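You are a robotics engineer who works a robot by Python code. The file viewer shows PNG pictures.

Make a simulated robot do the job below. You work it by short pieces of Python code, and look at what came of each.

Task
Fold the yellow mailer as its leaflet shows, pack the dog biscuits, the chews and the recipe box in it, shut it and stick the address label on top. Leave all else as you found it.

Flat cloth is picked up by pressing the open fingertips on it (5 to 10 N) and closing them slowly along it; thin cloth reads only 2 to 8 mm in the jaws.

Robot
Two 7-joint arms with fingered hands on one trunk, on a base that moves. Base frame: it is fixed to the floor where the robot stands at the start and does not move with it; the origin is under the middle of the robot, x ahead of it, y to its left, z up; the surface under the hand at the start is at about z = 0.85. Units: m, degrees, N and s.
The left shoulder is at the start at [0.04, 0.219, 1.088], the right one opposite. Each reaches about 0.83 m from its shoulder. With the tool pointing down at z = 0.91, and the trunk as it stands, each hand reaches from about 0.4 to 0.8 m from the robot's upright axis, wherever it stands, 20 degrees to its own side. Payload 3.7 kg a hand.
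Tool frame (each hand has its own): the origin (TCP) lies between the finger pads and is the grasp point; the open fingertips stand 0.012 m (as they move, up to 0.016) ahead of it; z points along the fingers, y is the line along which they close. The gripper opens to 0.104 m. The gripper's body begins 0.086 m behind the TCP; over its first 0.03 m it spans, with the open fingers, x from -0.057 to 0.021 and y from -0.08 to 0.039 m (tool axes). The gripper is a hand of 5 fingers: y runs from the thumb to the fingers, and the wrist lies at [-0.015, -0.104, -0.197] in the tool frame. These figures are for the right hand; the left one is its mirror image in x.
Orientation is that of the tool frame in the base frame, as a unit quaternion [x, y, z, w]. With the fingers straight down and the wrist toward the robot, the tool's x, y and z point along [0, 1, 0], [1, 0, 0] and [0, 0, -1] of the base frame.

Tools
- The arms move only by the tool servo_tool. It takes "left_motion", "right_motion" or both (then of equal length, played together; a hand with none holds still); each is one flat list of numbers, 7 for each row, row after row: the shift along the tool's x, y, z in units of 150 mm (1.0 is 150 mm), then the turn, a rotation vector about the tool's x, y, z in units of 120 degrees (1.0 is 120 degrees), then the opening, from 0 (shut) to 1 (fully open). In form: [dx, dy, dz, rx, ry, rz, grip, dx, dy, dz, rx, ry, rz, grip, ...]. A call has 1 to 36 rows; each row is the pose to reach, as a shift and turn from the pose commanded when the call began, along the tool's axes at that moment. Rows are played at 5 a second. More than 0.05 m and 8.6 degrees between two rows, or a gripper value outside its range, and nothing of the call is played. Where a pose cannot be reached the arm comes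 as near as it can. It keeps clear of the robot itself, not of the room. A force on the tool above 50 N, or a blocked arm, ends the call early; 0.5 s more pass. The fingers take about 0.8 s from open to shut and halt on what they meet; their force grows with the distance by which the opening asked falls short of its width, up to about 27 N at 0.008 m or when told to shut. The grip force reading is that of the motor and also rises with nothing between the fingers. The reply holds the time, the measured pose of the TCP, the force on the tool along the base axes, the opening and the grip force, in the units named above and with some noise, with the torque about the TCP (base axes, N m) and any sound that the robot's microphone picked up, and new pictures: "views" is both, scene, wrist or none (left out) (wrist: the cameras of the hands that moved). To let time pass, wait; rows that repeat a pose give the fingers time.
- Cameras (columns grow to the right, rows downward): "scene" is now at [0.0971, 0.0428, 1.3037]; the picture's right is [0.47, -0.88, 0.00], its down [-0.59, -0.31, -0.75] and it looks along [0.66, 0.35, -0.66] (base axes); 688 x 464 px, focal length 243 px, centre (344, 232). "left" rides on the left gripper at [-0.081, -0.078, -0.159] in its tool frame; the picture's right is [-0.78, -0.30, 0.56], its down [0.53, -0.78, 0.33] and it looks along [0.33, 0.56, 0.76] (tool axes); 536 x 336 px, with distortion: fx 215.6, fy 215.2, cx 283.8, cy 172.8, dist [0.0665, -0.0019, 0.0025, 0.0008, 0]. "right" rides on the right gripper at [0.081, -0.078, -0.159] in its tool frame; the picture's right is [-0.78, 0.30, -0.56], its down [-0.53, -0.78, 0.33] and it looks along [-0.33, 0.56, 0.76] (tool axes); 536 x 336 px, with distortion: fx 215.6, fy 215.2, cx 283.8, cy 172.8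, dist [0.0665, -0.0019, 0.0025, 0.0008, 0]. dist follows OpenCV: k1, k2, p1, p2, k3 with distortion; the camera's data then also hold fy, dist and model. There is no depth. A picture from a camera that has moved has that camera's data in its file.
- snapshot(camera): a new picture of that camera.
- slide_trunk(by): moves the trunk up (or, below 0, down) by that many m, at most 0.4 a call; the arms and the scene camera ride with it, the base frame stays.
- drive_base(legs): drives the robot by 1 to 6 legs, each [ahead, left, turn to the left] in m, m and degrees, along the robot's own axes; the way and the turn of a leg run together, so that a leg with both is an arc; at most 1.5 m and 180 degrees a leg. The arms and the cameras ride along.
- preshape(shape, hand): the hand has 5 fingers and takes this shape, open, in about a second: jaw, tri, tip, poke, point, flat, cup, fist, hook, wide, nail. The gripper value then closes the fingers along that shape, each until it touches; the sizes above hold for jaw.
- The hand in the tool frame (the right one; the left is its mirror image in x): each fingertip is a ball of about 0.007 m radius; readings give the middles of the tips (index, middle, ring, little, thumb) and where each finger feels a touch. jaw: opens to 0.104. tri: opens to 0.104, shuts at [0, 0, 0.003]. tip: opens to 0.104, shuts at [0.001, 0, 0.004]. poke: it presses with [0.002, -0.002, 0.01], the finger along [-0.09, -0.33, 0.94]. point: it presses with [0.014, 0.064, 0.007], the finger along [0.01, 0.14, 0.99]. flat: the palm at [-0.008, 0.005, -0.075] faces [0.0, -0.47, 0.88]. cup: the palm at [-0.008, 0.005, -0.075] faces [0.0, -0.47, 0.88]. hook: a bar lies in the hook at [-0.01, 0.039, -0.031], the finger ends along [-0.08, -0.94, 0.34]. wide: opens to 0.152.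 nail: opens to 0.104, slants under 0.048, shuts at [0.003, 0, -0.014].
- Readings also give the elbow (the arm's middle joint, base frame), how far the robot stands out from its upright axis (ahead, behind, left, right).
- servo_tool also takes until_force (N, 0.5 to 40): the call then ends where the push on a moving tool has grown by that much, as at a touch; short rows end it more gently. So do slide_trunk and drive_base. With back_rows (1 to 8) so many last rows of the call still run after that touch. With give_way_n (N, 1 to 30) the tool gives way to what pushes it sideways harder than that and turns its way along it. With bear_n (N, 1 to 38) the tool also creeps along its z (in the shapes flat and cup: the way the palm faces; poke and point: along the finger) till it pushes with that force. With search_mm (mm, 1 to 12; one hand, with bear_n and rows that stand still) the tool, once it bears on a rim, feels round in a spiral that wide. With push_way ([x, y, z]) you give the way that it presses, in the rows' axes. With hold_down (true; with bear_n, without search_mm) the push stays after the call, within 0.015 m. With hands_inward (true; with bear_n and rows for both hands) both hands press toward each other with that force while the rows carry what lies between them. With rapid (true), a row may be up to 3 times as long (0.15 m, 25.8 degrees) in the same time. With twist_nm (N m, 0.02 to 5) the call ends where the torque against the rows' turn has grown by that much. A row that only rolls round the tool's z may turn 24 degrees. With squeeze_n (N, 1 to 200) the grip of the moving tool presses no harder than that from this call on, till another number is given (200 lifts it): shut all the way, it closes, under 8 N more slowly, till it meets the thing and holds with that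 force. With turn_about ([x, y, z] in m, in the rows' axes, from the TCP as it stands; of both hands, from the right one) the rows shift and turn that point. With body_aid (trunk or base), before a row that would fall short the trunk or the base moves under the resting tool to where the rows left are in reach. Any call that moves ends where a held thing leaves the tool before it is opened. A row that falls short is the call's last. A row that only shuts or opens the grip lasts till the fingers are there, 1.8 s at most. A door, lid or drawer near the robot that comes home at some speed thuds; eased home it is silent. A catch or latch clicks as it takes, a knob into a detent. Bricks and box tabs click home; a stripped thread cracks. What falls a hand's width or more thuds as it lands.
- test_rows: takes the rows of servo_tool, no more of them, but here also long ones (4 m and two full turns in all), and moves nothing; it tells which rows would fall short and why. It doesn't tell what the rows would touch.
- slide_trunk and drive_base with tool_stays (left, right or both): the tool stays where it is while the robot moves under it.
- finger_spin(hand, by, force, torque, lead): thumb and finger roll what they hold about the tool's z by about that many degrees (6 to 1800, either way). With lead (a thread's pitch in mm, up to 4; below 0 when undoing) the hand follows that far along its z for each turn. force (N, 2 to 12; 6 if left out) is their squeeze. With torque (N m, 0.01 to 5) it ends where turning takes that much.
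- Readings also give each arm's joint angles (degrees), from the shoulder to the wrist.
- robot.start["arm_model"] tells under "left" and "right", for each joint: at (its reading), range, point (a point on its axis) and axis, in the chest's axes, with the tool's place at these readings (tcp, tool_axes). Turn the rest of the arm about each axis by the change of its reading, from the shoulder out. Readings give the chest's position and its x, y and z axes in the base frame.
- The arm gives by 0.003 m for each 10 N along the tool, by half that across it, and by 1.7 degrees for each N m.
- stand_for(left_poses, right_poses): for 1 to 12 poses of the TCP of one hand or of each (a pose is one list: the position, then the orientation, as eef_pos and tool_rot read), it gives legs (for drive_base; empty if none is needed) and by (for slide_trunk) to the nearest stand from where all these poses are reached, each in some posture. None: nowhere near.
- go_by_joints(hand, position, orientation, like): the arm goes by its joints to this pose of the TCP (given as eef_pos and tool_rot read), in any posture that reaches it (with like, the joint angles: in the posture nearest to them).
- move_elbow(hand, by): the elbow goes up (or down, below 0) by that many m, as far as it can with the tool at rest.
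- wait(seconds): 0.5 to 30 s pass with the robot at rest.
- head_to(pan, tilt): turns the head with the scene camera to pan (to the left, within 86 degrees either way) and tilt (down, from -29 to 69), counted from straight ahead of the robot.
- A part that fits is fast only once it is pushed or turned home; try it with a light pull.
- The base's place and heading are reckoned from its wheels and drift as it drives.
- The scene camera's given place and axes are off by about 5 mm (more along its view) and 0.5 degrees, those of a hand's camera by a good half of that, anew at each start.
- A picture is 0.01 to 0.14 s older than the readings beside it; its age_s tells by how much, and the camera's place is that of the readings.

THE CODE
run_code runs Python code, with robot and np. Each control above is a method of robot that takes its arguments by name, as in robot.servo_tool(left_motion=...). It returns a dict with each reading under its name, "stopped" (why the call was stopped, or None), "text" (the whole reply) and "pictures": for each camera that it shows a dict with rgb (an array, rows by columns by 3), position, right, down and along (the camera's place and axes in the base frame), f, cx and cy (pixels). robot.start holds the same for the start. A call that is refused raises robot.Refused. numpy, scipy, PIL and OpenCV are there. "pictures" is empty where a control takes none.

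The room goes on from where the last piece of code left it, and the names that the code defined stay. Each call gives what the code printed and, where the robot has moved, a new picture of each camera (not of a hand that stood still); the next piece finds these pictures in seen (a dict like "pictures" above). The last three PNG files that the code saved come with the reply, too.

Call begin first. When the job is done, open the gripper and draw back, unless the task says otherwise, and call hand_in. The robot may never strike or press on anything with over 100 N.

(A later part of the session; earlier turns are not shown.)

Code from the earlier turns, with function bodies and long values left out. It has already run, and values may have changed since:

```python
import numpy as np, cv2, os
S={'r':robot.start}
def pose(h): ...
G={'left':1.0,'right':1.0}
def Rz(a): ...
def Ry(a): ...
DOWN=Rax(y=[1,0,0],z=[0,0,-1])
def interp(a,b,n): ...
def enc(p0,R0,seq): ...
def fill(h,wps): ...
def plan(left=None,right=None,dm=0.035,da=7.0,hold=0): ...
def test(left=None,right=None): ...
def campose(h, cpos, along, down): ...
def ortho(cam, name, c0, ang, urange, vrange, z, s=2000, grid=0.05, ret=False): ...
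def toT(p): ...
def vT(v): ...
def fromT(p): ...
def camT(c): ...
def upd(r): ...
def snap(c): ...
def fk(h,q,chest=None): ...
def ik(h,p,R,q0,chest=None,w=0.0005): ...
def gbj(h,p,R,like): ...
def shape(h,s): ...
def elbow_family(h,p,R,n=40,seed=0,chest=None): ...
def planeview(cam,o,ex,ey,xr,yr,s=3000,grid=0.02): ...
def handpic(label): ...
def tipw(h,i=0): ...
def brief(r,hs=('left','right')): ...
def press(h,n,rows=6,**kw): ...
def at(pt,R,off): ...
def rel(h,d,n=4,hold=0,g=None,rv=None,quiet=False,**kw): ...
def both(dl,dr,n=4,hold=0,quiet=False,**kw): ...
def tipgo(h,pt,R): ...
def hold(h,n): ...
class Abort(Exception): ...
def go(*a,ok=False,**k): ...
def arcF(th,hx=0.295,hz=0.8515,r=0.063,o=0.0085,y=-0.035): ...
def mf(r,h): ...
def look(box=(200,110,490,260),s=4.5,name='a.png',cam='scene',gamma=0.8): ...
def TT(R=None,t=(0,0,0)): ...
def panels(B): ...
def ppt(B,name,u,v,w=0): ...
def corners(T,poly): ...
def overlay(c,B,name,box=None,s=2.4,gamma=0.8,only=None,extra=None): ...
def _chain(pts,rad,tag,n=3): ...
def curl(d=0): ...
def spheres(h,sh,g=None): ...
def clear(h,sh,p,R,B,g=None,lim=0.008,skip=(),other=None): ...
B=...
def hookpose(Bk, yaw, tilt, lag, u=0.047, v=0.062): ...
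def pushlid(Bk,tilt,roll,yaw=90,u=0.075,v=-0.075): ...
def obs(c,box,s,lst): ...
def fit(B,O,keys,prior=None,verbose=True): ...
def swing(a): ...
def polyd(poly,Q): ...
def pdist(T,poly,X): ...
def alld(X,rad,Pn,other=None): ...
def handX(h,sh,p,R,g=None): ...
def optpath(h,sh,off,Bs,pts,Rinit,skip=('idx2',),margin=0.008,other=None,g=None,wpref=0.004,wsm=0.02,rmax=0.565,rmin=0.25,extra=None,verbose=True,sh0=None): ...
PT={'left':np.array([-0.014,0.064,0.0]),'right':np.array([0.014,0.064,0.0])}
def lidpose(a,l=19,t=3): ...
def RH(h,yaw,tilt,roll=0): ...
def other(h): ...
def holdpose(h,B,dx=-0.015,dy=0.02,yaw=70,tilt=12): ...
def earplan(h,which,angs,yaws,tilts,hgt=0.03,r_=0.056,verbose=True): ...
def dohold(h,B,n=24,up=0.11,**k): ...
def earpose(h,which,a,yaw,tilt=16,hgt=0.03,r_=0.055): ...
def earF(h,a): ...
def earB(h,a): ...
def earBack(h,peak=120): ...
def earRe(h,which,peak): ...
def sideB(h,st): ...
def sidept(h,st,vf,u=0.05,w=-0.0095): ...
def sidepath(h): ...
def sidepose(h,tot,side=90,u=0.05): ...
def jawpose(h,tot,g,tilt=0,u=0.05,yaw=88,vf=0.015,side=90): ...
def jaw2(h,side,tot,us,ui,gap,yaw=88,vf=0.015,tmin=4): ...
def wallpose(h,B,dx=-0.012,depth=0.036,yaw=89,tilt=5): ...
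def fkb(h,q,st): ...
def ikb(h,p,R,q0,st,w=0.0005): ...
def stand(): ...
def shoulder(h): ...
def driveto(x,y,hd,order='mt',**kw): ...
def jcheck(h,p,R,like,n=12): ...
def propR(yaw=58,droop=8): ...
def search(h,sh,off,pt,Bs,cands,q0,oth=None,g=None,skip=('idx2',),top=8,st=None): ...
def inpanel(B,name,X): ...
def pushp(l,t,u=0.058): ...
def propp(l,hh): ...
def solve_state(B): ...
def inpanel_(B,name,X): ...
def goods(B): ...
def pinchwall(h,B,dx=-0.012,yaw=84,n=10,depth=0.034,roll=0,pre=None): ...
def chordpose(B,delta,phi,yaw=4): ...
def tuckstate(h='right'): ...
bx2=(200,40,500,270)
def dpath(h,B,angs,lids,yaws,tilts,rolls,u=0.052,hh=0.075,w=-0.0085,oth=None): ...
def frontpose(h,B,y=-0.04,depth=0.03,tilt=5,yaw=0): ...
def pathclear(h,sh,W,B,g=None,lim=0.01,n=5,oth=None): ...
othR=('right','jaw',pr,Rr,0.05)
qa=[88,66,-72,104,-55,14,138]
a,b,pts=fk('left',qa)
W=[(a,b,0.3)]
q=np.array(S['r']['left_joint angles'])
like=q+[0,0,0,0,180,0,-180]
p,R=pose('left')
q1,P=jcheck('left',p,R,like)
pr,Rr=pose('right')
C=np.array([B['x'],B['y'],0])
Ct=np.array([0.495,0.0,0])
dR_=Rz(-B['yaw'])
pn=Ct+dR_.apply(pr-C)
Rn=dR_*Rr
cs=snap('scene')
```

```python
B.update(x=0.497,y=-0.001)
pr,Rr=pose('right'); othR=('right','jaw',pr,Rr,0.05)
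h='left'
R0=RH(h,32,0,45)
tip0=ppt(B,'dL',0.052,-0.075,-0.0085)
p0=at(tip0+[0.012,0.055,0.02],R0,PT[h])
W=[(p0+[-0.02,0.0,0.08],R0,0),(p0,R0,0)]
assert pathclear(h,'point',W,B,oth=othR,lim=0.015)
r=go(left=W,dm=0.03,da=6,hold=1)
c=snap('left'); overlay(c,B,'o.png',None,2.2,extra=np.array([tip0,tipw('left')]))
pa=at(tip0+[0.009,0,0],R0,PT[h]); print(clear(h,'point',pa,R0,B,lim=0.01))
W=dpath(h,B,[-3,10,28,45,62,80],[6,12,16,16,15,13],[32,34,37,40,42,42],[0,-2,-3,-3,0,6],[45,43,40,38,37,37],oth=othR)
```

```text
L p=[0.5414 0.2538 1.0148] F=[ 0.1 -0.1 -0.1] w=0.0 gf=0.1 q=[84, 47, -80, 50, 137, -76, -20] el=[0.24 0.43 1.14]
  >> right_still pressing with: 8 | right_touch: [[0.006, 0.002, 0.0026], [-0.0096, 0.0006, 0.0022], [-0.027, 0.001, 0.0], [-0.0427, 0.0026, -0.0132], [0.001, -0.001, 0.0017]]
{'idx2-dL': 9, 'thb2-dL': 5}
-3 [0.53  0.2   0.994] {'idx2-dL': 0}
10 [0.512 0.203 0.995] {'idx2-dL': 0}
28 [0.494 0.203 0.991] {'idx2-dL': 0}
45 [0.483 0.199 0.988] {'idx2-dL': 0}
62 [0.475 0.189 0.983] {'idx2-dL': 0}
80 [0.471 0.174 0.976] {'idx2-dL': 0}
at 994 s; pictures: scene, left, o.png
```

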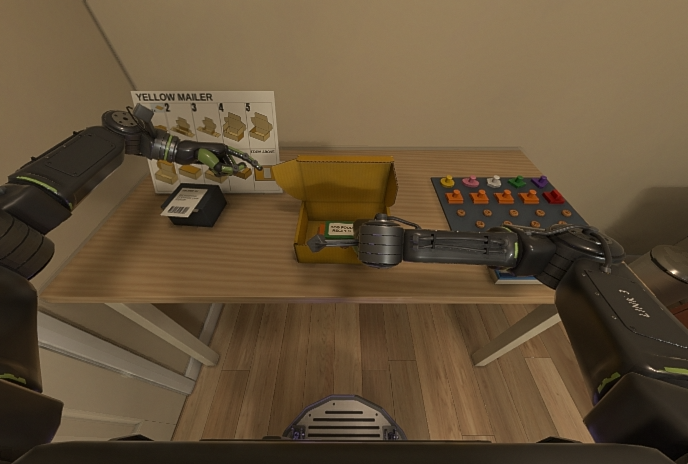

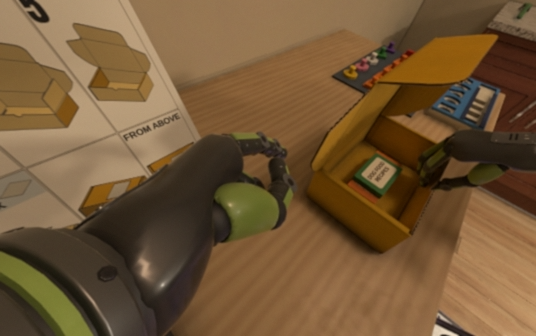

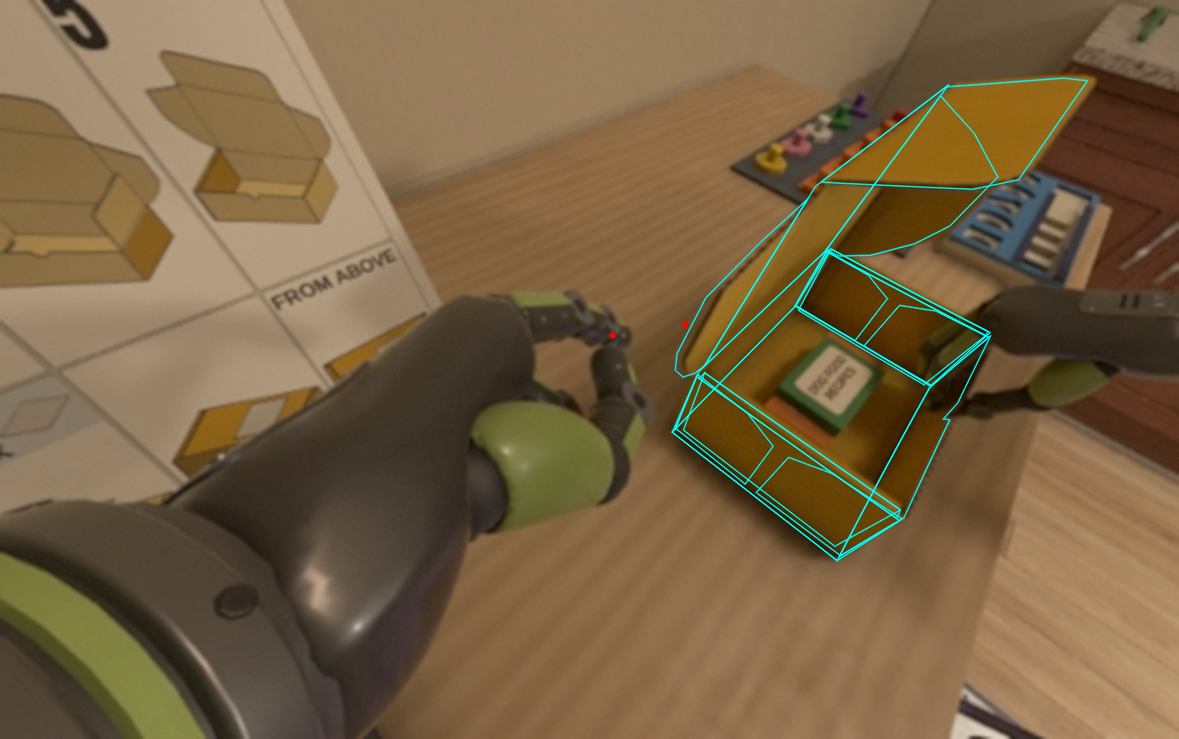

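```python
pa=at(tip0+[0.005,0,0],R0,PT[h])
r=go(left=[(pa,R0,0)]+W,dm=0.007,da=4,hold=2)
b=dict(B,dL=80,lid=13)
c=snap('left'); overlay(c,b,'o.png',(200,0,536,300),3.5,extra=np.array([tipw('left')]))
c=snap('scene'); overlay(c,b,'o2.png',bx2,4,extra=np.array([tipw('left')]))
```

```text
L p=[0.472  0.1745 0.9775] F=[ 1.2  1.8 -0.1] w=0.0958 gf=0.1 q=[76, 56, -79, 84, 131, -57, -18] el=[0.2  0.47 1.12]
  >> left_mean force: [0.33, 1.91, -0.16] | left_touch: [[-0.0197, 0.0665, 0.0061], -, -, -, -] | right_mean force: [-2.15, -1.26, 7.47] | right_still pressing with: 8 | right_touch: [[0.0067, 0.0007, 0.0018], [-0.0102, 0.0002, 0.0016], [-0.0271, 0.0012, 0.0014], [-0.0419, 0.002, -0.0138], [0.0014, -0.0018, 0.0019]]
at 999 s; pictures: scene, left, o.png, o2.png
```

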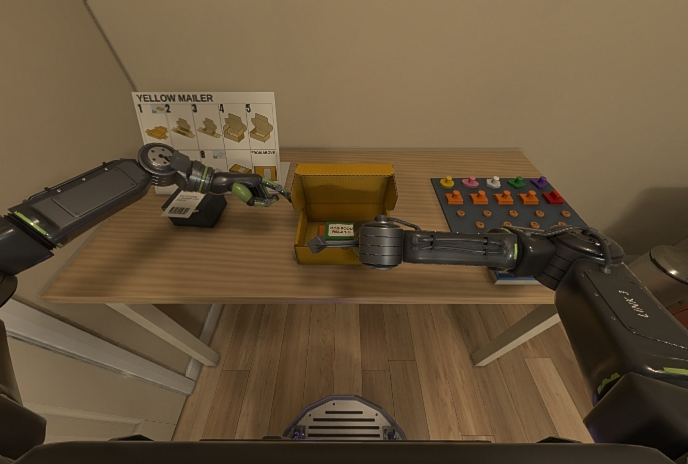

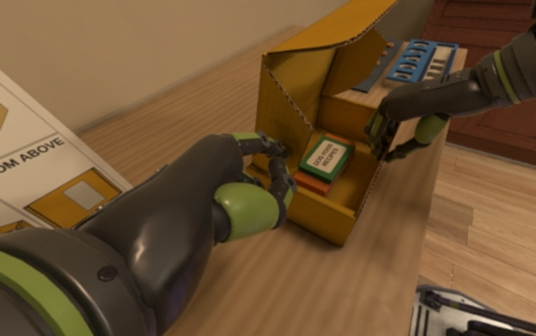

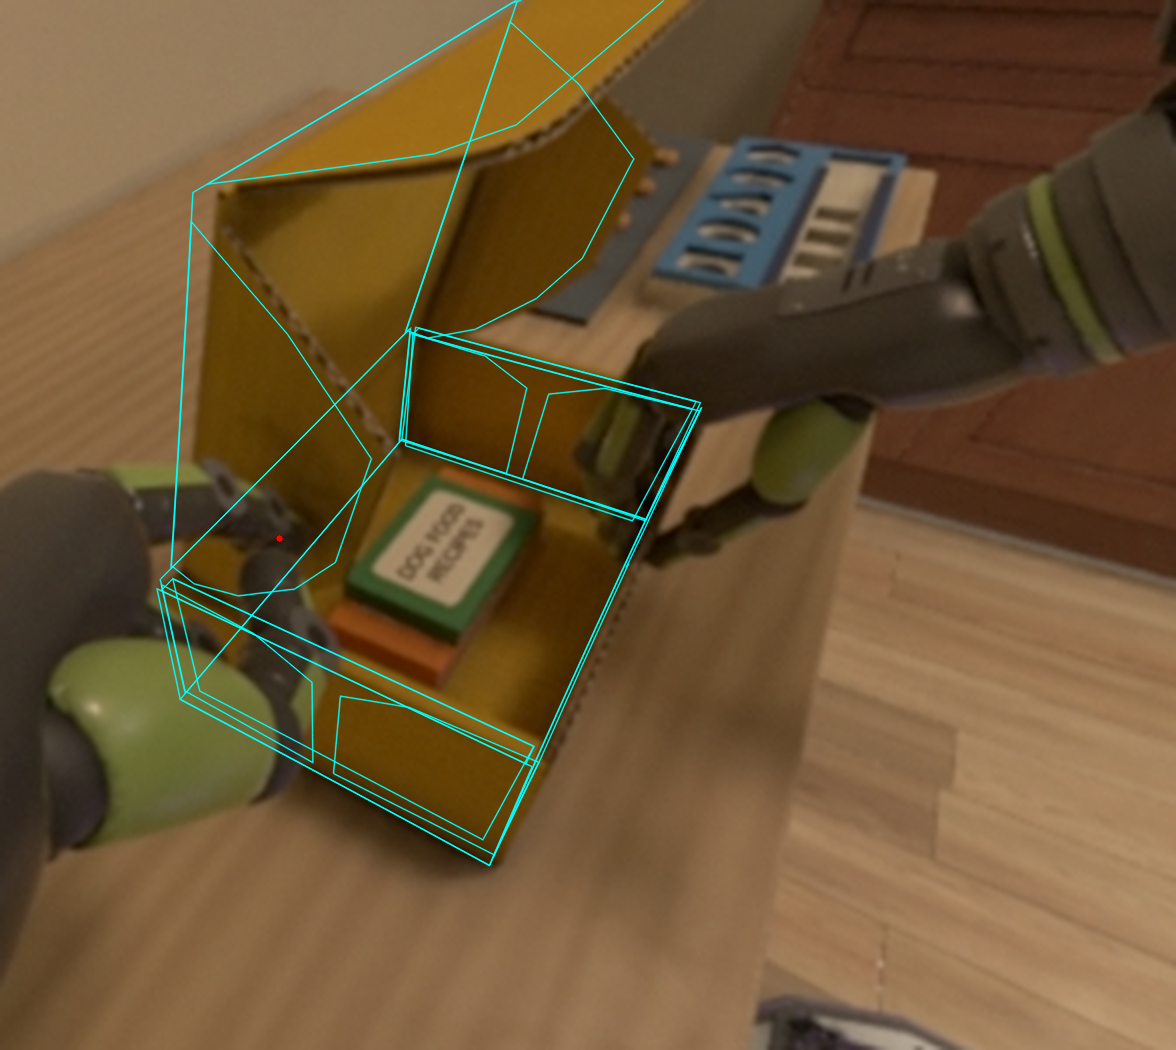

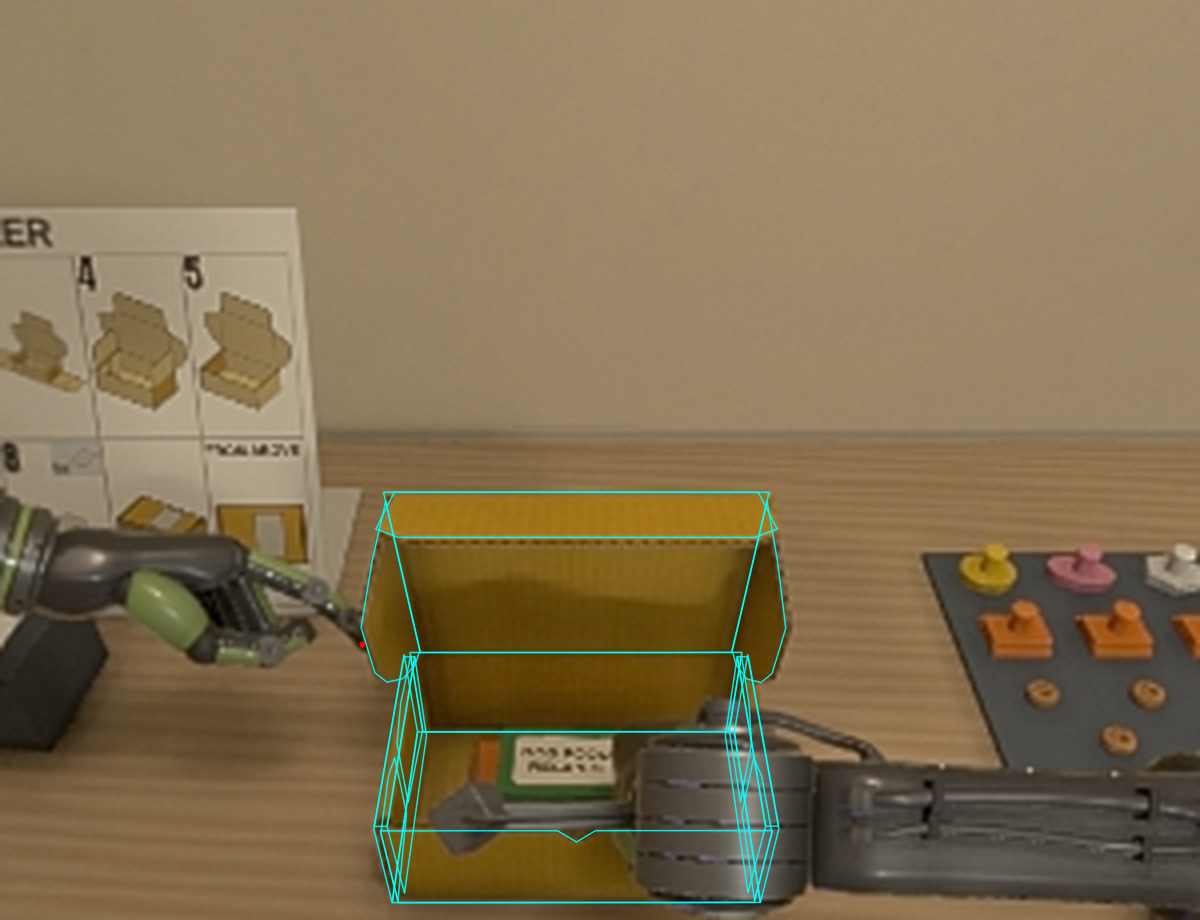

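```python
W=dpath(h,B,[95,112,129],[11,8,6],[41,39,37],[14,20,24],[38]*3,u=0.05,oth=othR)
W0=dpath(h,B,[100,70],[6,6],[38,38],[22,20],[38,38],u=0.05,w=-0.025,oth=othR)
r=go(left=W,dm=0.007,da=4,hold=4)
b=dict(B,dL=129,lid=6)
c=snap('left'); overlay(c,b,'o0.png',(200,0,536,300),3,extra=np.array([tipw('left')]))
r=go(left=W0,dm=0.012,hold=2)
b=dict(B,dL=83,lid=6)
cl=snap('left'); overlay(cl,b,'o.png',(200,0,536,300),3)
cs=snap('scene'); overlay(cs,b,'o2.png',bx2,4)
```

```text
95 [0.473 0.158 0.97 ] {'idx2-dL': 0}
112 [0.479 0.14  0.967] {'idx1-dL': 5, 'idx2-dL': 0}
129 [0.487 0.123 0.965] {'idx1-dL': 3, 'idx2-dL': 0}
100 [0.477 0.165 0.967] {}
70 [0.491 0.19  0.97 ] {}
 L p=[0.4851 0.1212 0.9638] F=[-0.5  1.6  0. ] w=0.0001 gf=0.0 q=[64, 55, -73, 90, 139, -37, -34] el=[0.19 0.47 1.08]
  >> left_mean force: [-0.67, 1.7, 0.01] | left_touch: [[-0.0095, 0.069, 0.0055], -, -, -, -] | right_mean force: [0.47, -0.63, 7.92] | right_still pressing with: 8 | right_touch: [[0.0055, 0.0017, 0.0024], [-0.0095, 0.0014, 0.002], [-0.0273, 0.0016, 0.0003], [-0.0418, 0.0014, -0.0129], [0.0009, -0.0015, 0.002]]
 L p=[0.492  0.1912 0.9706] F=[-0.8  0.9  0.1] w=0.096 gf=0.1 q=[67, 58, -72, 82, 142, -50, -37] el=[0.18 0.48 1.1 ]
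  >> left_mean force: [-0.09, -0.12, 0.06] | right_mean force: [-0.26, -1.09, 7.64] | right_still pressing with: 8 | right_touch: [[0.006, 0.0023, 0.0026], [-0.0099, 0.0021, 0.0023], [-0.0269, 0.0004, 0.0015], [-0.0415, 0.0009, -0.0119], [0.0006, -0.0015, 0.0022]]
at 1004 s; pictures: scene, left, o0.png, o.png, o2.png
```

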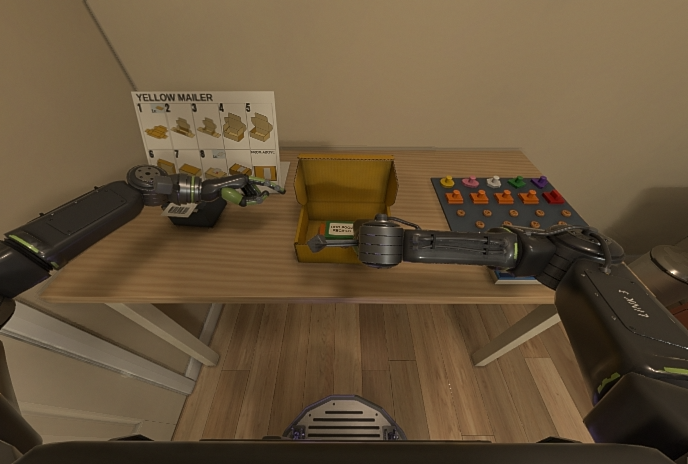

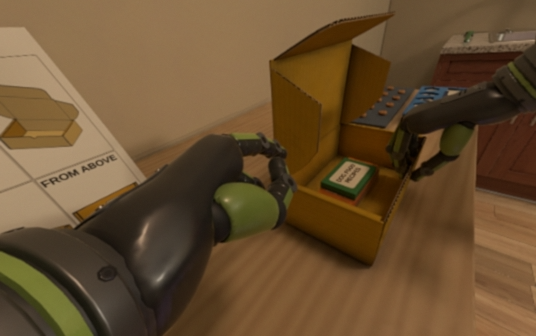

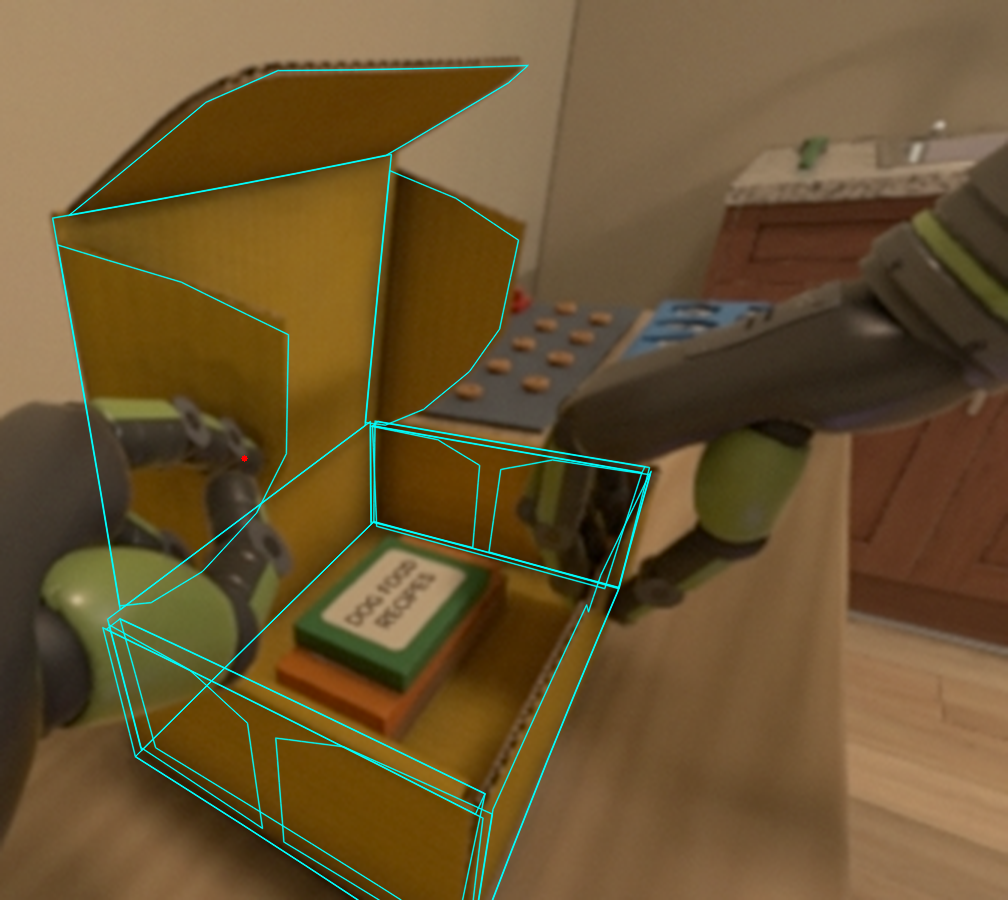

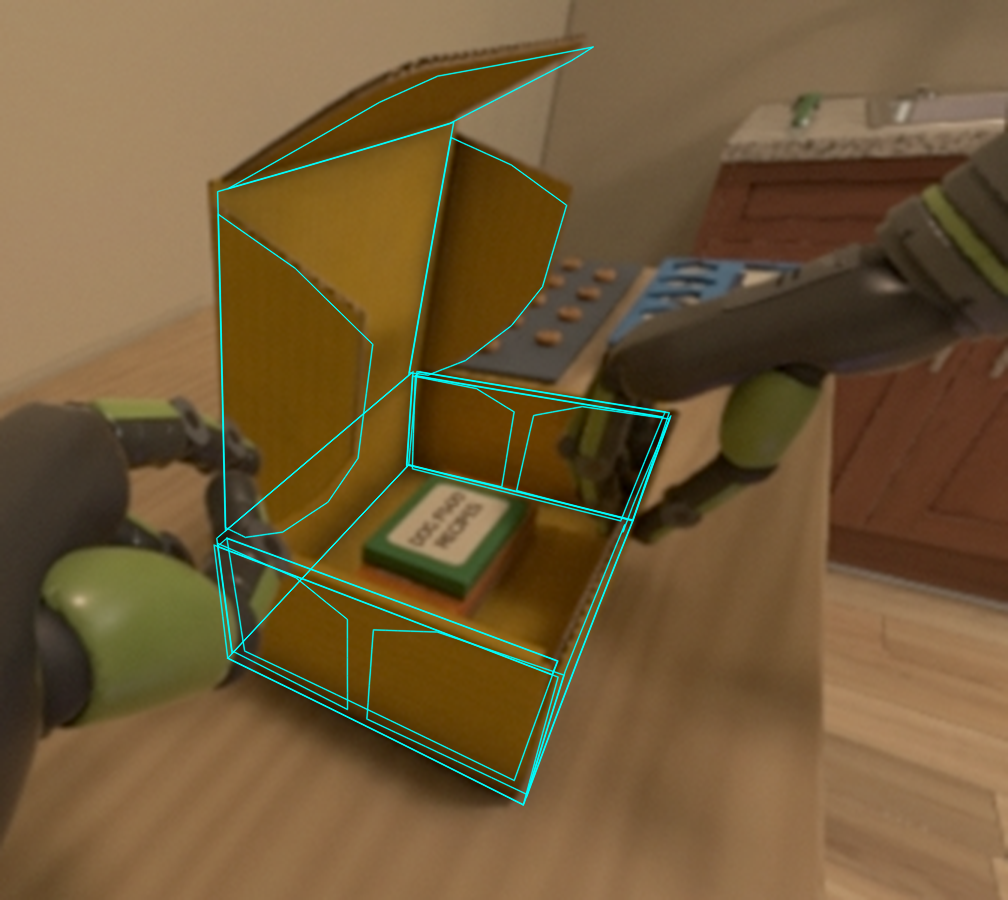

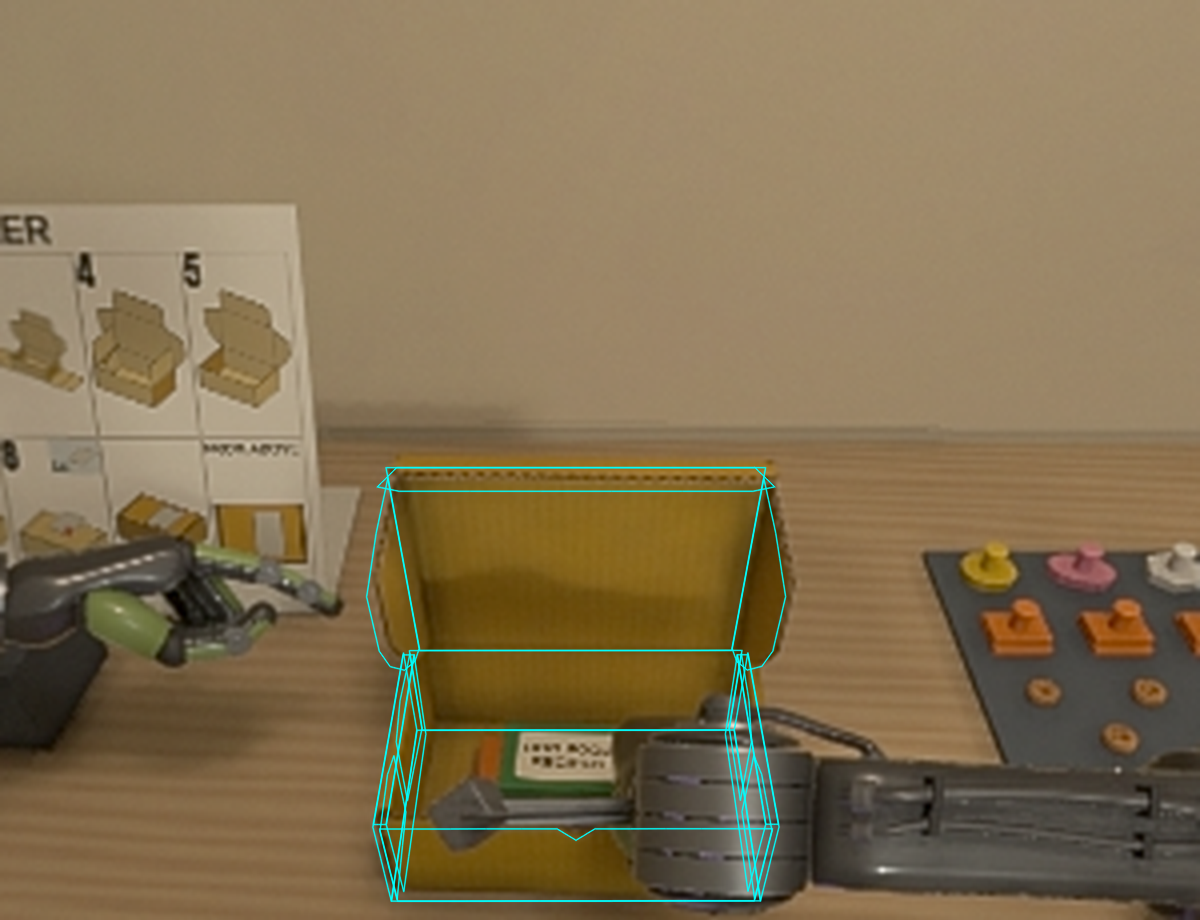

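```python
B.update(dL=85,dR=80,lid=4.5,tuck=62,x=0.498,y=-0.002)
print([l for l in S['r']['text'].split('\n') if 'trunk' in l], stand())
def foff(g): return np.array([0.0,0.007+0.052*g,0.004+0.003*4*g*(1-g)])
def lidpose(B,th,hf,tilt,g,y=0.005,w=-0.0085):
    b=dict(B,lid=th); R=Rz(B['yaw'])*RH('right',0,tilt)
    return at(ppt(b,'lid',hf,y,w),R,foff(g)),R,g
def tuckpose(B,th,t,hf,u,y=0.005):
    b=dict(B,lid=th,tuck=t); Pf=ppt(b,'lid',hf,y,-0.0085); Pt=ppt(b,'tuck',u,y,-0.0085)
    d=Rz(-B['yaw']).apply(Pf-Pt); L=np.hypot(d[0],d[2]); tilt=np.degrees(np.arctan2(d[2],d[0])); g=float(np.clip((L-0.015)/0.104,0,1))
    R=Rz(B['yaw'])*RH('right',0,tilt); return at(Pf,R,foff(g)),R,g,tilt
for st in [(-0.032,-0.005,0,1.15),(0.02,-0.005,0,1.15),(0.02,-0.005,0,1.22),(0.03,-0.04,0,1.2)]:
    print(st); q=[85,30,-85,110,40,-90,80]
    p,R,g=lidpose(B,4.5,0.128,10,1); q,*o=ikb('right',p+[0,0,0.08],R,q,st); print('  above',q,o)
    for th,tl in ((4.5,5),(20,0),(35,0),(50,5)):
        p,R,g=lidpose(B,th,0.125,tl,1); q,*o=ikb('right',p,R,q,st); print('  ',th,p.round(3),q,o,clear('right','jaw',p,R,dict(B,lid=th),g,lim=0.004) if st[0]<0 else '')
    for th,t in ((52,65),(54,85),(56,106),(66,106)):
        p,R,g,tl=tuckpose(B,th,t,0.115,0.045); q,*o=ikb('right',p,R,q,st); print('  ',th,t,p.round(3),round(g,2),round(tl),q,o,clear('right','jaw',p,R,dict(B,lid=th,tuck=t),g,lim=0.003) if st[0]<0 else '')
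    R=RH('left',90,0); p=ppt(B,'base',0.0775+0.007+0.003,0.01,0.052)
    print('  L',ikb('left',p,R,[85,44,-95,60,119,-50,-52],st),clear('left','jaw',p,R,dict(B,lid=50),1,lim=0.01) if st[0]<0 else '')
```

```text
['trunk travel left (down, up): [-0.401, 0.071]'] (np.float64(-0.032325373564323245), np.float64(-0.005188470287758349), -0.1999999999999993, np.float64(1.1648))
(-0.032, -0.005, 0, 1.15)
  above [100, 14, -74, 91, 54, -96, 70] [0.0, 0.0, array([ 0.31, -0.28,  1.21]), 0.457]
   4.5 [0.517 0.003 1.053] [93, 14, -77, 92, 52, -92, 72] [0.0, 0.0, array([ 0.32, -0.29,  1.17]), 0.452] {'idx1-lid': -4, 'idx2-lid': -1, 'mid2-lid': 0, 'rng1-lid': 1, 'rng2-lid': 1, 'lit2-lid': -3, 'idx1-tuck': -4, 'rng1-tuck': 1, 'rng2-tuck': 4, 'lit2-tuck': -3}
   20 [0.484 0.003 1.053] [93, 15, -75, 95, 58, -97, 74] [0.0, 0.0, array([ 0.32, -0.29,  1.17]), 0.441] {'idx2-lid': 0, 'mid2-lid': 0, 'rng2-lid': 2}
   35 [0.453 0.003 1.041] [92, 16, -76, 103, 57, -100, 80] [0.0, 0.0, array([ 0.32, -0.29,  1.16]), 0.413] {'idx2-lid': 1, 'mid2-lid': 0, 'rng2-lid': 3}
   50 [0.427 0.003 1.016] [89, 17, -79, 113, 51, -102, 88] [0.0, 0.0, array([ 0.32, -0.3 ,  1.15]), 0.371] {'idx2-lid': 1, 'mid2-lid': 0, 'rng2-lid': 3}
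   52 65 [0.454 0.003 1.015] 0.58 -2 [89, 16, -77, 102, 56, -98, 80] [0.0, 0.0, array([ 0.32, -0.3 ,  1.15]), 0.414] {'idx2-lid': 3, 'mid2-lid': 2}
   54 85 [0.454 0.003 1.004] 0.52 12 [88, 18, -83, 113, 41, -98, 88] [0.0, 0.0, array([ 0.32, -0.3 ,  1.14]), 0.371] {'idx2-lid': 2, 'mid2-lid': 2}
   56 106 [0.456 0.003 0.994] 0.44 27 [86, 18, -92, 120, 22, -101, 96] [0.0, 0.0, array([ 0.32, -0.3 ,  1.13]), 0.343] {'idx2-lid': 2, 'mid2-lid': 1, 'thb2-tuck': 3}
   66 106 [0.446 0.003 0.972] 0.44 37 [83, 16, -101, 122, 6, -105, 102] [0.0, 0.0, array([ 0.32, -0.29,  1.11]), 0.33] {'idx2-lid': 2, 'mid2-lid': 1, 'thb2-tuck': 3}
  L ([85, 3, -91, 26, 124, -73, -74], 0.0, 0.0, array([0.32, 0.21, 1.12]), 0.603) {'idx0-back': 3, 'idx1-back': -7, 'idx2-back': -5, 'thb1-back': -2, 'thb2-back': 0, 'idx0-lid': 1, 'idx1-lid': -5, 'idx2-lid': 9, 'thb1-lid': -2, 'thb2-lid': 7}
(0.02, -0.005, 0, 1.15)
  above [101, 15, -73, 102, 57, -102, 78] [0.0, 0.0, array([ 0.36, -0.29,  1.21]), 0.416]
   4.5 [0.517 0.003 1.053] [94, 16, -77, 104, 54, -98, 80] [0.0, 0.0, array([ 0.37, -0.3 ,  1.17]), 0.409] 
   20 [0.484 0.003 1.053] [94, 16, -75, 106, 60, -103, 83] [0.0, 0.0, array([ 0.37, -0.3 ,  1.18]), 0.398] 
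   35 [0.453 0.003 1.041] [92, 16, -75, 113, 60, -105, 88] [0.0, 0.0, array([ 0.37, -0.3 ,  1.17]), 0.371] 
   50 [0.427 0.003 1.016] [90, 16, -79, 122, 53, -108, 96] [0.0, 0.0, array([ 0.37, -0.29,  1.15]), 0.331] 
   52 65 [0.454 0.003 1.015] 0.58 -2 [89, 17, -77, 113, 58, -104, 88] [0.0, 0.0, array([ 0.37, -0.3 ,  1.15]), 0.371] 
   54 85 [0.454 0.003 1.004] 0.52 12 [89, 17, -84, 122, 43, -106, 96] [0.0, 0.0, array([ 0.37, -0.3 ,  1.14]), 0.33] 
   56 106 [0.456 0.003 0.994] 0.44 27 [88, 15, -95, 128, 24, -110, 103] [0.0, 0.0, array([ 0.37, -0.29,  1.14]), 0.304] 
   66 106 [0.446 0.003 0.972] 0.44 37 [95, 8, -113, 130, 18, -113, 121] [0.0, 0.0, array([ 0.38, -0.25,  1.17]), 0.295] 
  L ([87, 17, -94, 58, 121, -62, -59], 0.0, 0.0, array([0.37, 0.29, 1.13]), 0.552) 
(0.02, -0.005, 0, 1.22)
  above [94, 17, -78, 107, 50, -99, 82] [0.0, 0.0, array([ 0.37, -0.3 ,  1.24]), 0.395]
   4.5 [0.517 0.003 1.053] [87, 17, -83, 106, 46, -94, 84] [0.0, 0.0, array([ 0.37, -0.3 ,  1.2 ]), 0.399] 
   20 [0.484 0.003 1.053] [87, 17, -81, 109, 52, -98, 86] [0.0, 0.0, array([ 0.37, -0.3 ,  1.21]), 0.386] 
   35 [0.453 0.003 1.041] [85, 17, -82, 115, 51, -101, 91] [0.0, 0.0, array([ 0.37, -0.3 ,  1.2 ]), 0.361] 
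   50 [0.427 0.003 1.016] [82, 17, -87, 123, 43, -104, 99] [0.0, 0.0, array([ 0.37, -0.3 ,  1.18]), 0.327] 
   52 65 [0.454 0.003 1.015] 0.58 -2 [83, 18, -84, 114, 50, -99, 91] [0.0, 0.0, array([ 0.37, -0.3 ,  1.18]), 0.365] 
   54 85 [0.454 0.003 1.004] 0.52 12 [82, 17, -92, 122, 33, -102, 99] [0.0, 0.0, array([ 0.37, -0.3 ,  1.17]), 0.333] 
   56 106 [0.456 0.003 0.994] 0.44 27 [80, 15, -103, 125, 13, -107, 107] [0.0, 0.0, array([ 0.37, -0.29,  1.16]), 0.318] 
   66 106 [0.446 0.003 0.972] 0.44 37 [77, 11, -113, 124, -2, -113, 112] [0.0, 0.0, array([ 0.36, -0.27,  1.14]), 0.322] 
  L ([80, 15, -95, 53, 120, -58, -64], 0.0, 0.0, array([0.37, 0.28, 1.16]), 0.563) 
(0.03, -0.04, 0, 1.2)
  above [96, 10, -77, 103, 51, -102, 84] [0.0, 0.0, array([ 0.38, -0.3 ,  1.24]), 0.412]
   4.5 [0.517 0.003 1.053] [89, 11, -81, 103, 48, -97, 86] [0.0, 0.0, array([ 0.38, -0.3 ,  1.2 ]), 0.412] 
   20 [0.484 0.003 1.053] [89, 11, -79, 106, 54, -101, 88] [0.0, 0.0, array([ 0.38, -0.3 ,  1.2 ]), 0.401] 
   35 [0.453 0.003 1.041] [87, 10, -80, 112, 54, -104, 93] [0.0, 0.0, array([ 0.38, -0.3 ,  1.19]), 0.376] 
   50 [0.427 0.003 1.016] [85, 9, -85, 119, 46, -107, 101] [0.0, 0.0, array([ 0.38, -0.29,  1.17]), 0.344] 
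   52 65 [0.454 0.003 1.015] 0.58 -2 [85, 11, -82, 111, 52, -102, 93] [0.0, 0.0, array([ 0.38, -0.3 ,  1.17]), 0.38] 
   54 85 [0.454 0.003 1.004] 0.52 12 [84, 10, -90, 118, 37, -105, 101] [0.0, 0.0, array([ 0.38, -0.3 ,  1.17]), 0.347] 
   56 106 [0.456 0.003 0.994] 0.44 27 [84, 7, -102, 122, 19, -110, 109] [0.0, 0.0, array([ 0.38, -0.28,  1.16]), 0.331] 
   66 106 [0.446 0.003 0.972] 0.44 37 [93, -3, -121, 122, 19, -113, 130] [0.0, 0.0, array([ 0.39, -0.23,  1.21]), 0.332] 
  L ([82, 23, -95, 62, 120, -58, -63], 0.0, 0.0, array([0.37, 0.28, 1.16]), 0.544)
at 1004 s; pictures: none, as the robot has not moved
```

```python
st=(-0.032,-0.005,0,1.165)
for yw,bx,by in ((25,0.50,0.0),(25,0.50,0.02),(30,0.505,0.0)):
    Bt=dict(B,yaw=yw,x=bx,y=by); print(yw,bx,by); q=[85,30,-85,110,40,-90,80]
    p,R,g=lidpose(Bt,4.5,0.128,10,1); q,*o=ikb('right',p+[0,0,0.08],R,q,st); print('  above',q,o)
    for th,tl in ((4.5,0),(50,5)):
        p,R,g=lidpose(Bt,th,0.125,tl,1); q,*o=ikb('right',p,R,q,st); print('  ',th,p.round(3),q,o)
    for th,t in ((52,65),(56,106),(66,106)):
        p,R,g,tl=tuckpose(Bt,th,t,0.115,0.045); q,*o=ikb('right',p,R,q,st); print('  ',th,t,p.round(3),round(g,2),round(tl),q,o)
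    p,R,g=lidpose(Bt,90,0.12,25,0.8); q,*o=ikb('right',p,R,q,st); print('  90',p.round(3),q,o)
    for ro in (0,-8,8):
        R=Rz(yw)*RH('left',90,0,ro); p=ppt(Bt,'base',0.0775+0.007+0.006,0.01,0.055)
        print('  L',ro,R.apply([0,0,1]).round(2),ikb('left',p,R,[85,44,-95,60,119,-50,-52],st),clear('left','jaw',p,R,dict(Bt,lid=50),1,lim=0.008))
```

```text
25 0.5 0.0
  above [96, 20, -71, 94, 62, -79, 47] [0.0, 0.0, array([ 0.31, -0.32,  1.2 ]), 0.447]
   4.5 [0.515 0.013 1.058] [91, 18, -75, 88, 64, -79, 45] [0.0, 0.0, array([ 0.32, -0.3 ,  1.18]), 0.466]
   50 [ 0.434 -0.025  1.016] [84, 31, -76, 117, 54, -80, 60] [0.0, 0.0, array([ 0.29, -0.37,  1.14]), 0.352]
   52 65 [ 0.458 -0.014  1.015] 0.58 -2 [86, 26, -76, 105, 61, -82, 53] [0.0, 0.0, array([ 0.3 , -0.35,  1.15]), 0.403]
   56 106 [ 0.46  -0.013  0.994] 0.44 27 [70, 35, -77, 124, 20, -70, 67] [0.0, 0.0, array([ 0.26, -0.39,  1.08]), 0.32]
   66 106 [ 0.451 -0.017  0.972] 0.44 37 [60, 38, -79, 128, -2, -65, 73] [0.0, 0.0, array([ 0.24, -0.41,  1.04]), 0.305]
  90 [ 0.417 -0.033  0.924] [59, 40, -82, 130, 8, -69, 71] [0.0, 0.0, array([ 0.23, -0.41,  1.04]), 0.295]
  L 0 [ 0.  0. -1.] ([88, 22, -100, 61, 115, -48, -36], 0.0, 0.0, array([0.31, 0.31, 1.15]), 0.547) {'idx0-back': 7, 'idx1-back': -4, 'idx2-back': -2, 'thb1-back': 2, 'thb2-back': 3, 'idx0-lid': 5, 'idx1-lid': -4, 'idx2-lid': 7, 'thb1-lid': 2, 'thb2-lid': 7}
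  L -8 [ 0.13  0.06 -0.99] ([90, 24, -103, 70, 104, -41, -28], 0.0, 0.0, array([0.3 , 0.32, 1.16]), 0.524) {'idx0-back': 4, 'idx1-back': -7, 'idx2-back': -3, 'thb1-back': -1, 'thb2-back': 1, 'idx0-lid': 0, 'idx1-lid': -6, 'idx2-lid': 7, 'thb1-lid': -1, 'thb2-lid': 6}
  L 8 [-0.13 -0.06 -0.99] ([86, 18, -96, 50, 122, -57, -42], 0.0, 0.0, array([0.31, 0.29, 1.14]), 0.571) {'idx1-back': -1, 'idx2-back': -1, 'thb1-back': 4, 'thb2-back': 4, 'idx1-lid': -1, 'idx2-lid': 7, 'thb1-lid': 5, 'thb2-lid': 8}
25 0.5 0.02
  above [96, 17, -71, 91, 61, -79, 48] [0.0, 0.0, array([ 0.31, -0.3 ,  1.2 ]), 0.455]
   4.5 [0.515 0.033 1.058] [91, 14, -75, 86, 63, -80, 45] [0.0, 0.0, array([ 0.32, -0.29,  1.18]), 0.474]
   50 [ 0.434 -0.005  1.016] [84, 27, -76, 115, 53, -82, 61] [0.0, 0.0, array([ 0.3 , -0.35,  1.14]), 0.361]
   52 65 [0.458 0.006 1.015] 0.58 -2 [86, 22, -75, 103, 60, -83, 54] [0.0, 0.0, array([ 0.31, -0.33,  1.15]), 0.411]
   56 106 [0.46  0.007 0.994] 0.44 27 [70, 31, -78, 123, 19, -72, 68] [0.0, 0.0, array([ 0.27, -0.37,  1.07]), 0.329]
   66 106 [0.451 0.003 0.972] 0.44 37 [61, 34, -81, 126, -3, -67, 74] [0.0, 0.0, array([ 0.25, -0.39,  1.04]), 0.313]
  90 [ 0.417 -0.013  0.924] [61, 36, -83, 128, 7, -71, 72] [0.0, 0.0, array([ 0.24, -0.39,  1.03]), 0.303]
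  L 0 [ 0.  0. -1.] ([88, 24, -99, 61, 115, -49, -38], 0.0, 0.0, array([0.3 , 0.33, 1.15]), 0.545) {'idx0-back': 7, 'idx1-back': -4, 'idx2-back': -2, 'thb1-back': 2, 'thb2-back': 3, 'idx0-lid': 5, 'idx1-lid': -4, 'idx2-lid': 7, 'thb1-lid': 2, 'thb2-lid': 7}
  L -8 [ 0.13  0.06 -0.99] ([90, 27, -103, 71, 105, -41, -30], 0.0, 0.0, array([0.3 , 0.34, 1.16]), 0.522) {'idx0-back': 4, 'idx1-back': -7, 'idx2-back': -3, 'thb1-back': -1, 'thb2-back': 1, 'idx0-lid': 0, 'idx1-lid': -6, 'idx2-lid': 7, 'thb1-lid': -1, 'thb2-lid': 6}
  L 8 [-0.13 -0.06 -0.99] ([85, 21, -95, 50, 123, -58, -44], 0.0, 0.0, array([0.31, 0.31, 1.14]), 0.569) {'idx1-back': -1, 'idx2-back': -1, 'thb1-back': 4, 'thb2-back': 4, 'idx1-lid': -1, 'idx2-lid': 7, 'thb1-lid': 5, 'thb2-lid': 8}
30 0.505 0.0
  above [94, 21, -70, 92, 64, -76, 41] [0.0, 0.0, array([ 0.31, -0.32,  1.2 ]), 0.453]
   4.5 [0.519 0.014 1.058] [90, 18, -73, 87, 66, -77, 38] [0.0, 0.0, array([ 0.32, -0.31,  1.17]), 0.472]
   50 [ 0.441 -0.031  1.016] [82, 33, -74, 116, 57, -77, 51] [0.0, 0.0, array([ 0.28, -0.38,  1.13]), 0.36]
   52 65 [ 0.465 -0.017  1.015] 0.58 -2 [85, 27, -74, 104, 63, -79, 45] [0.0, 0.0, array([ 0.3 , -0.35,  1.14]), 0.409]
   56 106 [ 0.466 -0.017  0.994] 0.44 27 [66, 37, -72, 123, 24, -63, 59] [0.0, 0.0, array([ 0.25, -0.4 ,  1.06]), 0.328]
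   66 106 [ 0.458 -0.021  0.972] 0.44 37 [54, 40, -72, 126, 3, -55, 65] [0.0, 0.0, array([ 0.22, -0.42,  1.02]), 0.313]
  90 [ 0.425 -0.04   0.924] [55, 43, -75, 128, 13, -60, 62] [0.0, 0.0, array([ 0.21, -0.43,  1.03]), 0.303]
  L 0 [ 0.  0. -1.] ([89, 24, -102, 64, 112, -45, -28], 0.0, 0.0, array([0.31, 0.32, 1.16]), 0.539) {'idx0-back': 7, 'idx1-back': -4, 'idx2-back': -2, 'thb1-back': 2, 'thb2-back': 3, 'idx0-lid': 5, 'idx1-lid': -4, 'idx2-lid': 7, 'thb1-lid': 2, 'thb2-lid': 7}
  L -8 [ 0.12  0.07 -0.99] ([91, 25, -105, 72, 99, -39, -18], 0.0, 0.0, array([0.3 , 0.33, 1.17]), 0.517) {'idx0-back': 4, 'idx1-back': -7, 'idx2-back': -3, 'thb1-back': -1, 'thb2-back': 1, 'idx0-lid': 0, 'idx1-lid': -6, 'idx2-lid': 7, 'thb1-lid': -1, 'thb2-lid': 6}
  L 8 [-0.12 -0.07 -0.99] ([86, 21, -98, 54, 120, -53, -35], 0.0, 0.0, array([0.31, 0.31, 1.15]), 0.561) {'idx1-back': -1, 'idx2-back': -1, 'thb1-back': 4, 'thb2-back': 4, 'idx1-lid': -1, 'idx2-lid': 7, 'thb1-lid': 5, 'thb2-lid': 8}
at 1004 s; pictures: none, as the robot has not moved
```

```python
pl,Rl=pose('left')
W=[(np.array([0.44,0.25,1.03]),RH('left',30,10,30),0)]
print(ik('left',W[0][0],W[0][1],S['r']['left_joint angles']))
assert pathclear('left','point',W,B,oth=othR,lim=0.012)
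r=go(left=W,dm=0.025,da=6,quiet=True)
r=rel('right',[0,0,0.003],n=2,quiet=True)
pr,Rr=pose('right'); print(pr)
C=np.array([B['x'],B['y'],0]); W=[]
for t in (0.33,0.66,1):
    dR_=Rz(25*t); W.append((C+t*(np.array([0.50,0.02,0])-C)+dR_.apply(pr-C),dR_*Rr,0))
r=go(right=W,dm=0.005,da=2,hold=1)
B.update(x=0.5,y=0.02,yaw=25)
r=rel('right',[0,0,0],n=3,g=0.28,hold=1,quiet=True)
pr,Rr=pose('right')
f_=Rz(25).apply([1,0,0])
r=go(right=[(pr+[0,0,0.06],Rr,0.28),(pr+[0,0,0.12]-0.05*f_+[0,-0.1,0],Rr,0.28)],dm=0.02)
cs=snap('scene'); overlay(cs,B,'o2.png',bx2,4)
cl=snap('left'); overlay(cl,B,'o.png',(200,0,536,300),3)
```

```text
(array([ 76.9,  74.8, -72.8, 100.4, 123.3, -51.3,  -8.5]), 0.0, 0.0, array([0.11 , 0.519, 1.148]))
[ 0.4203 -0.041   0.898 ]
 R p=[ 0.4449 -0.0494  0.8976] F=[-1.2  0.5  2.5] w=0.0051 gf=14.4 q=[72, 37, -85, 116, 39, -67, 60] el=[ 0.26 -0.39  1.09]
  >> right_touch: [[0.0064, 0.0036, 0.0026], -, -, -, [0.0004, -0.0009, 0.002]]
 R p=[ 0.3983 -0.1702  1.0152] F=[ 0.3 -0.1  0.8] w=0.0303 gf=0.2 q=[84, 63, -74, 131, 66, -69, 46] el=[ 0.16 -0.49  1.15]
at 1014 s; pictures: scene, right, left, o2.png, o.png
```

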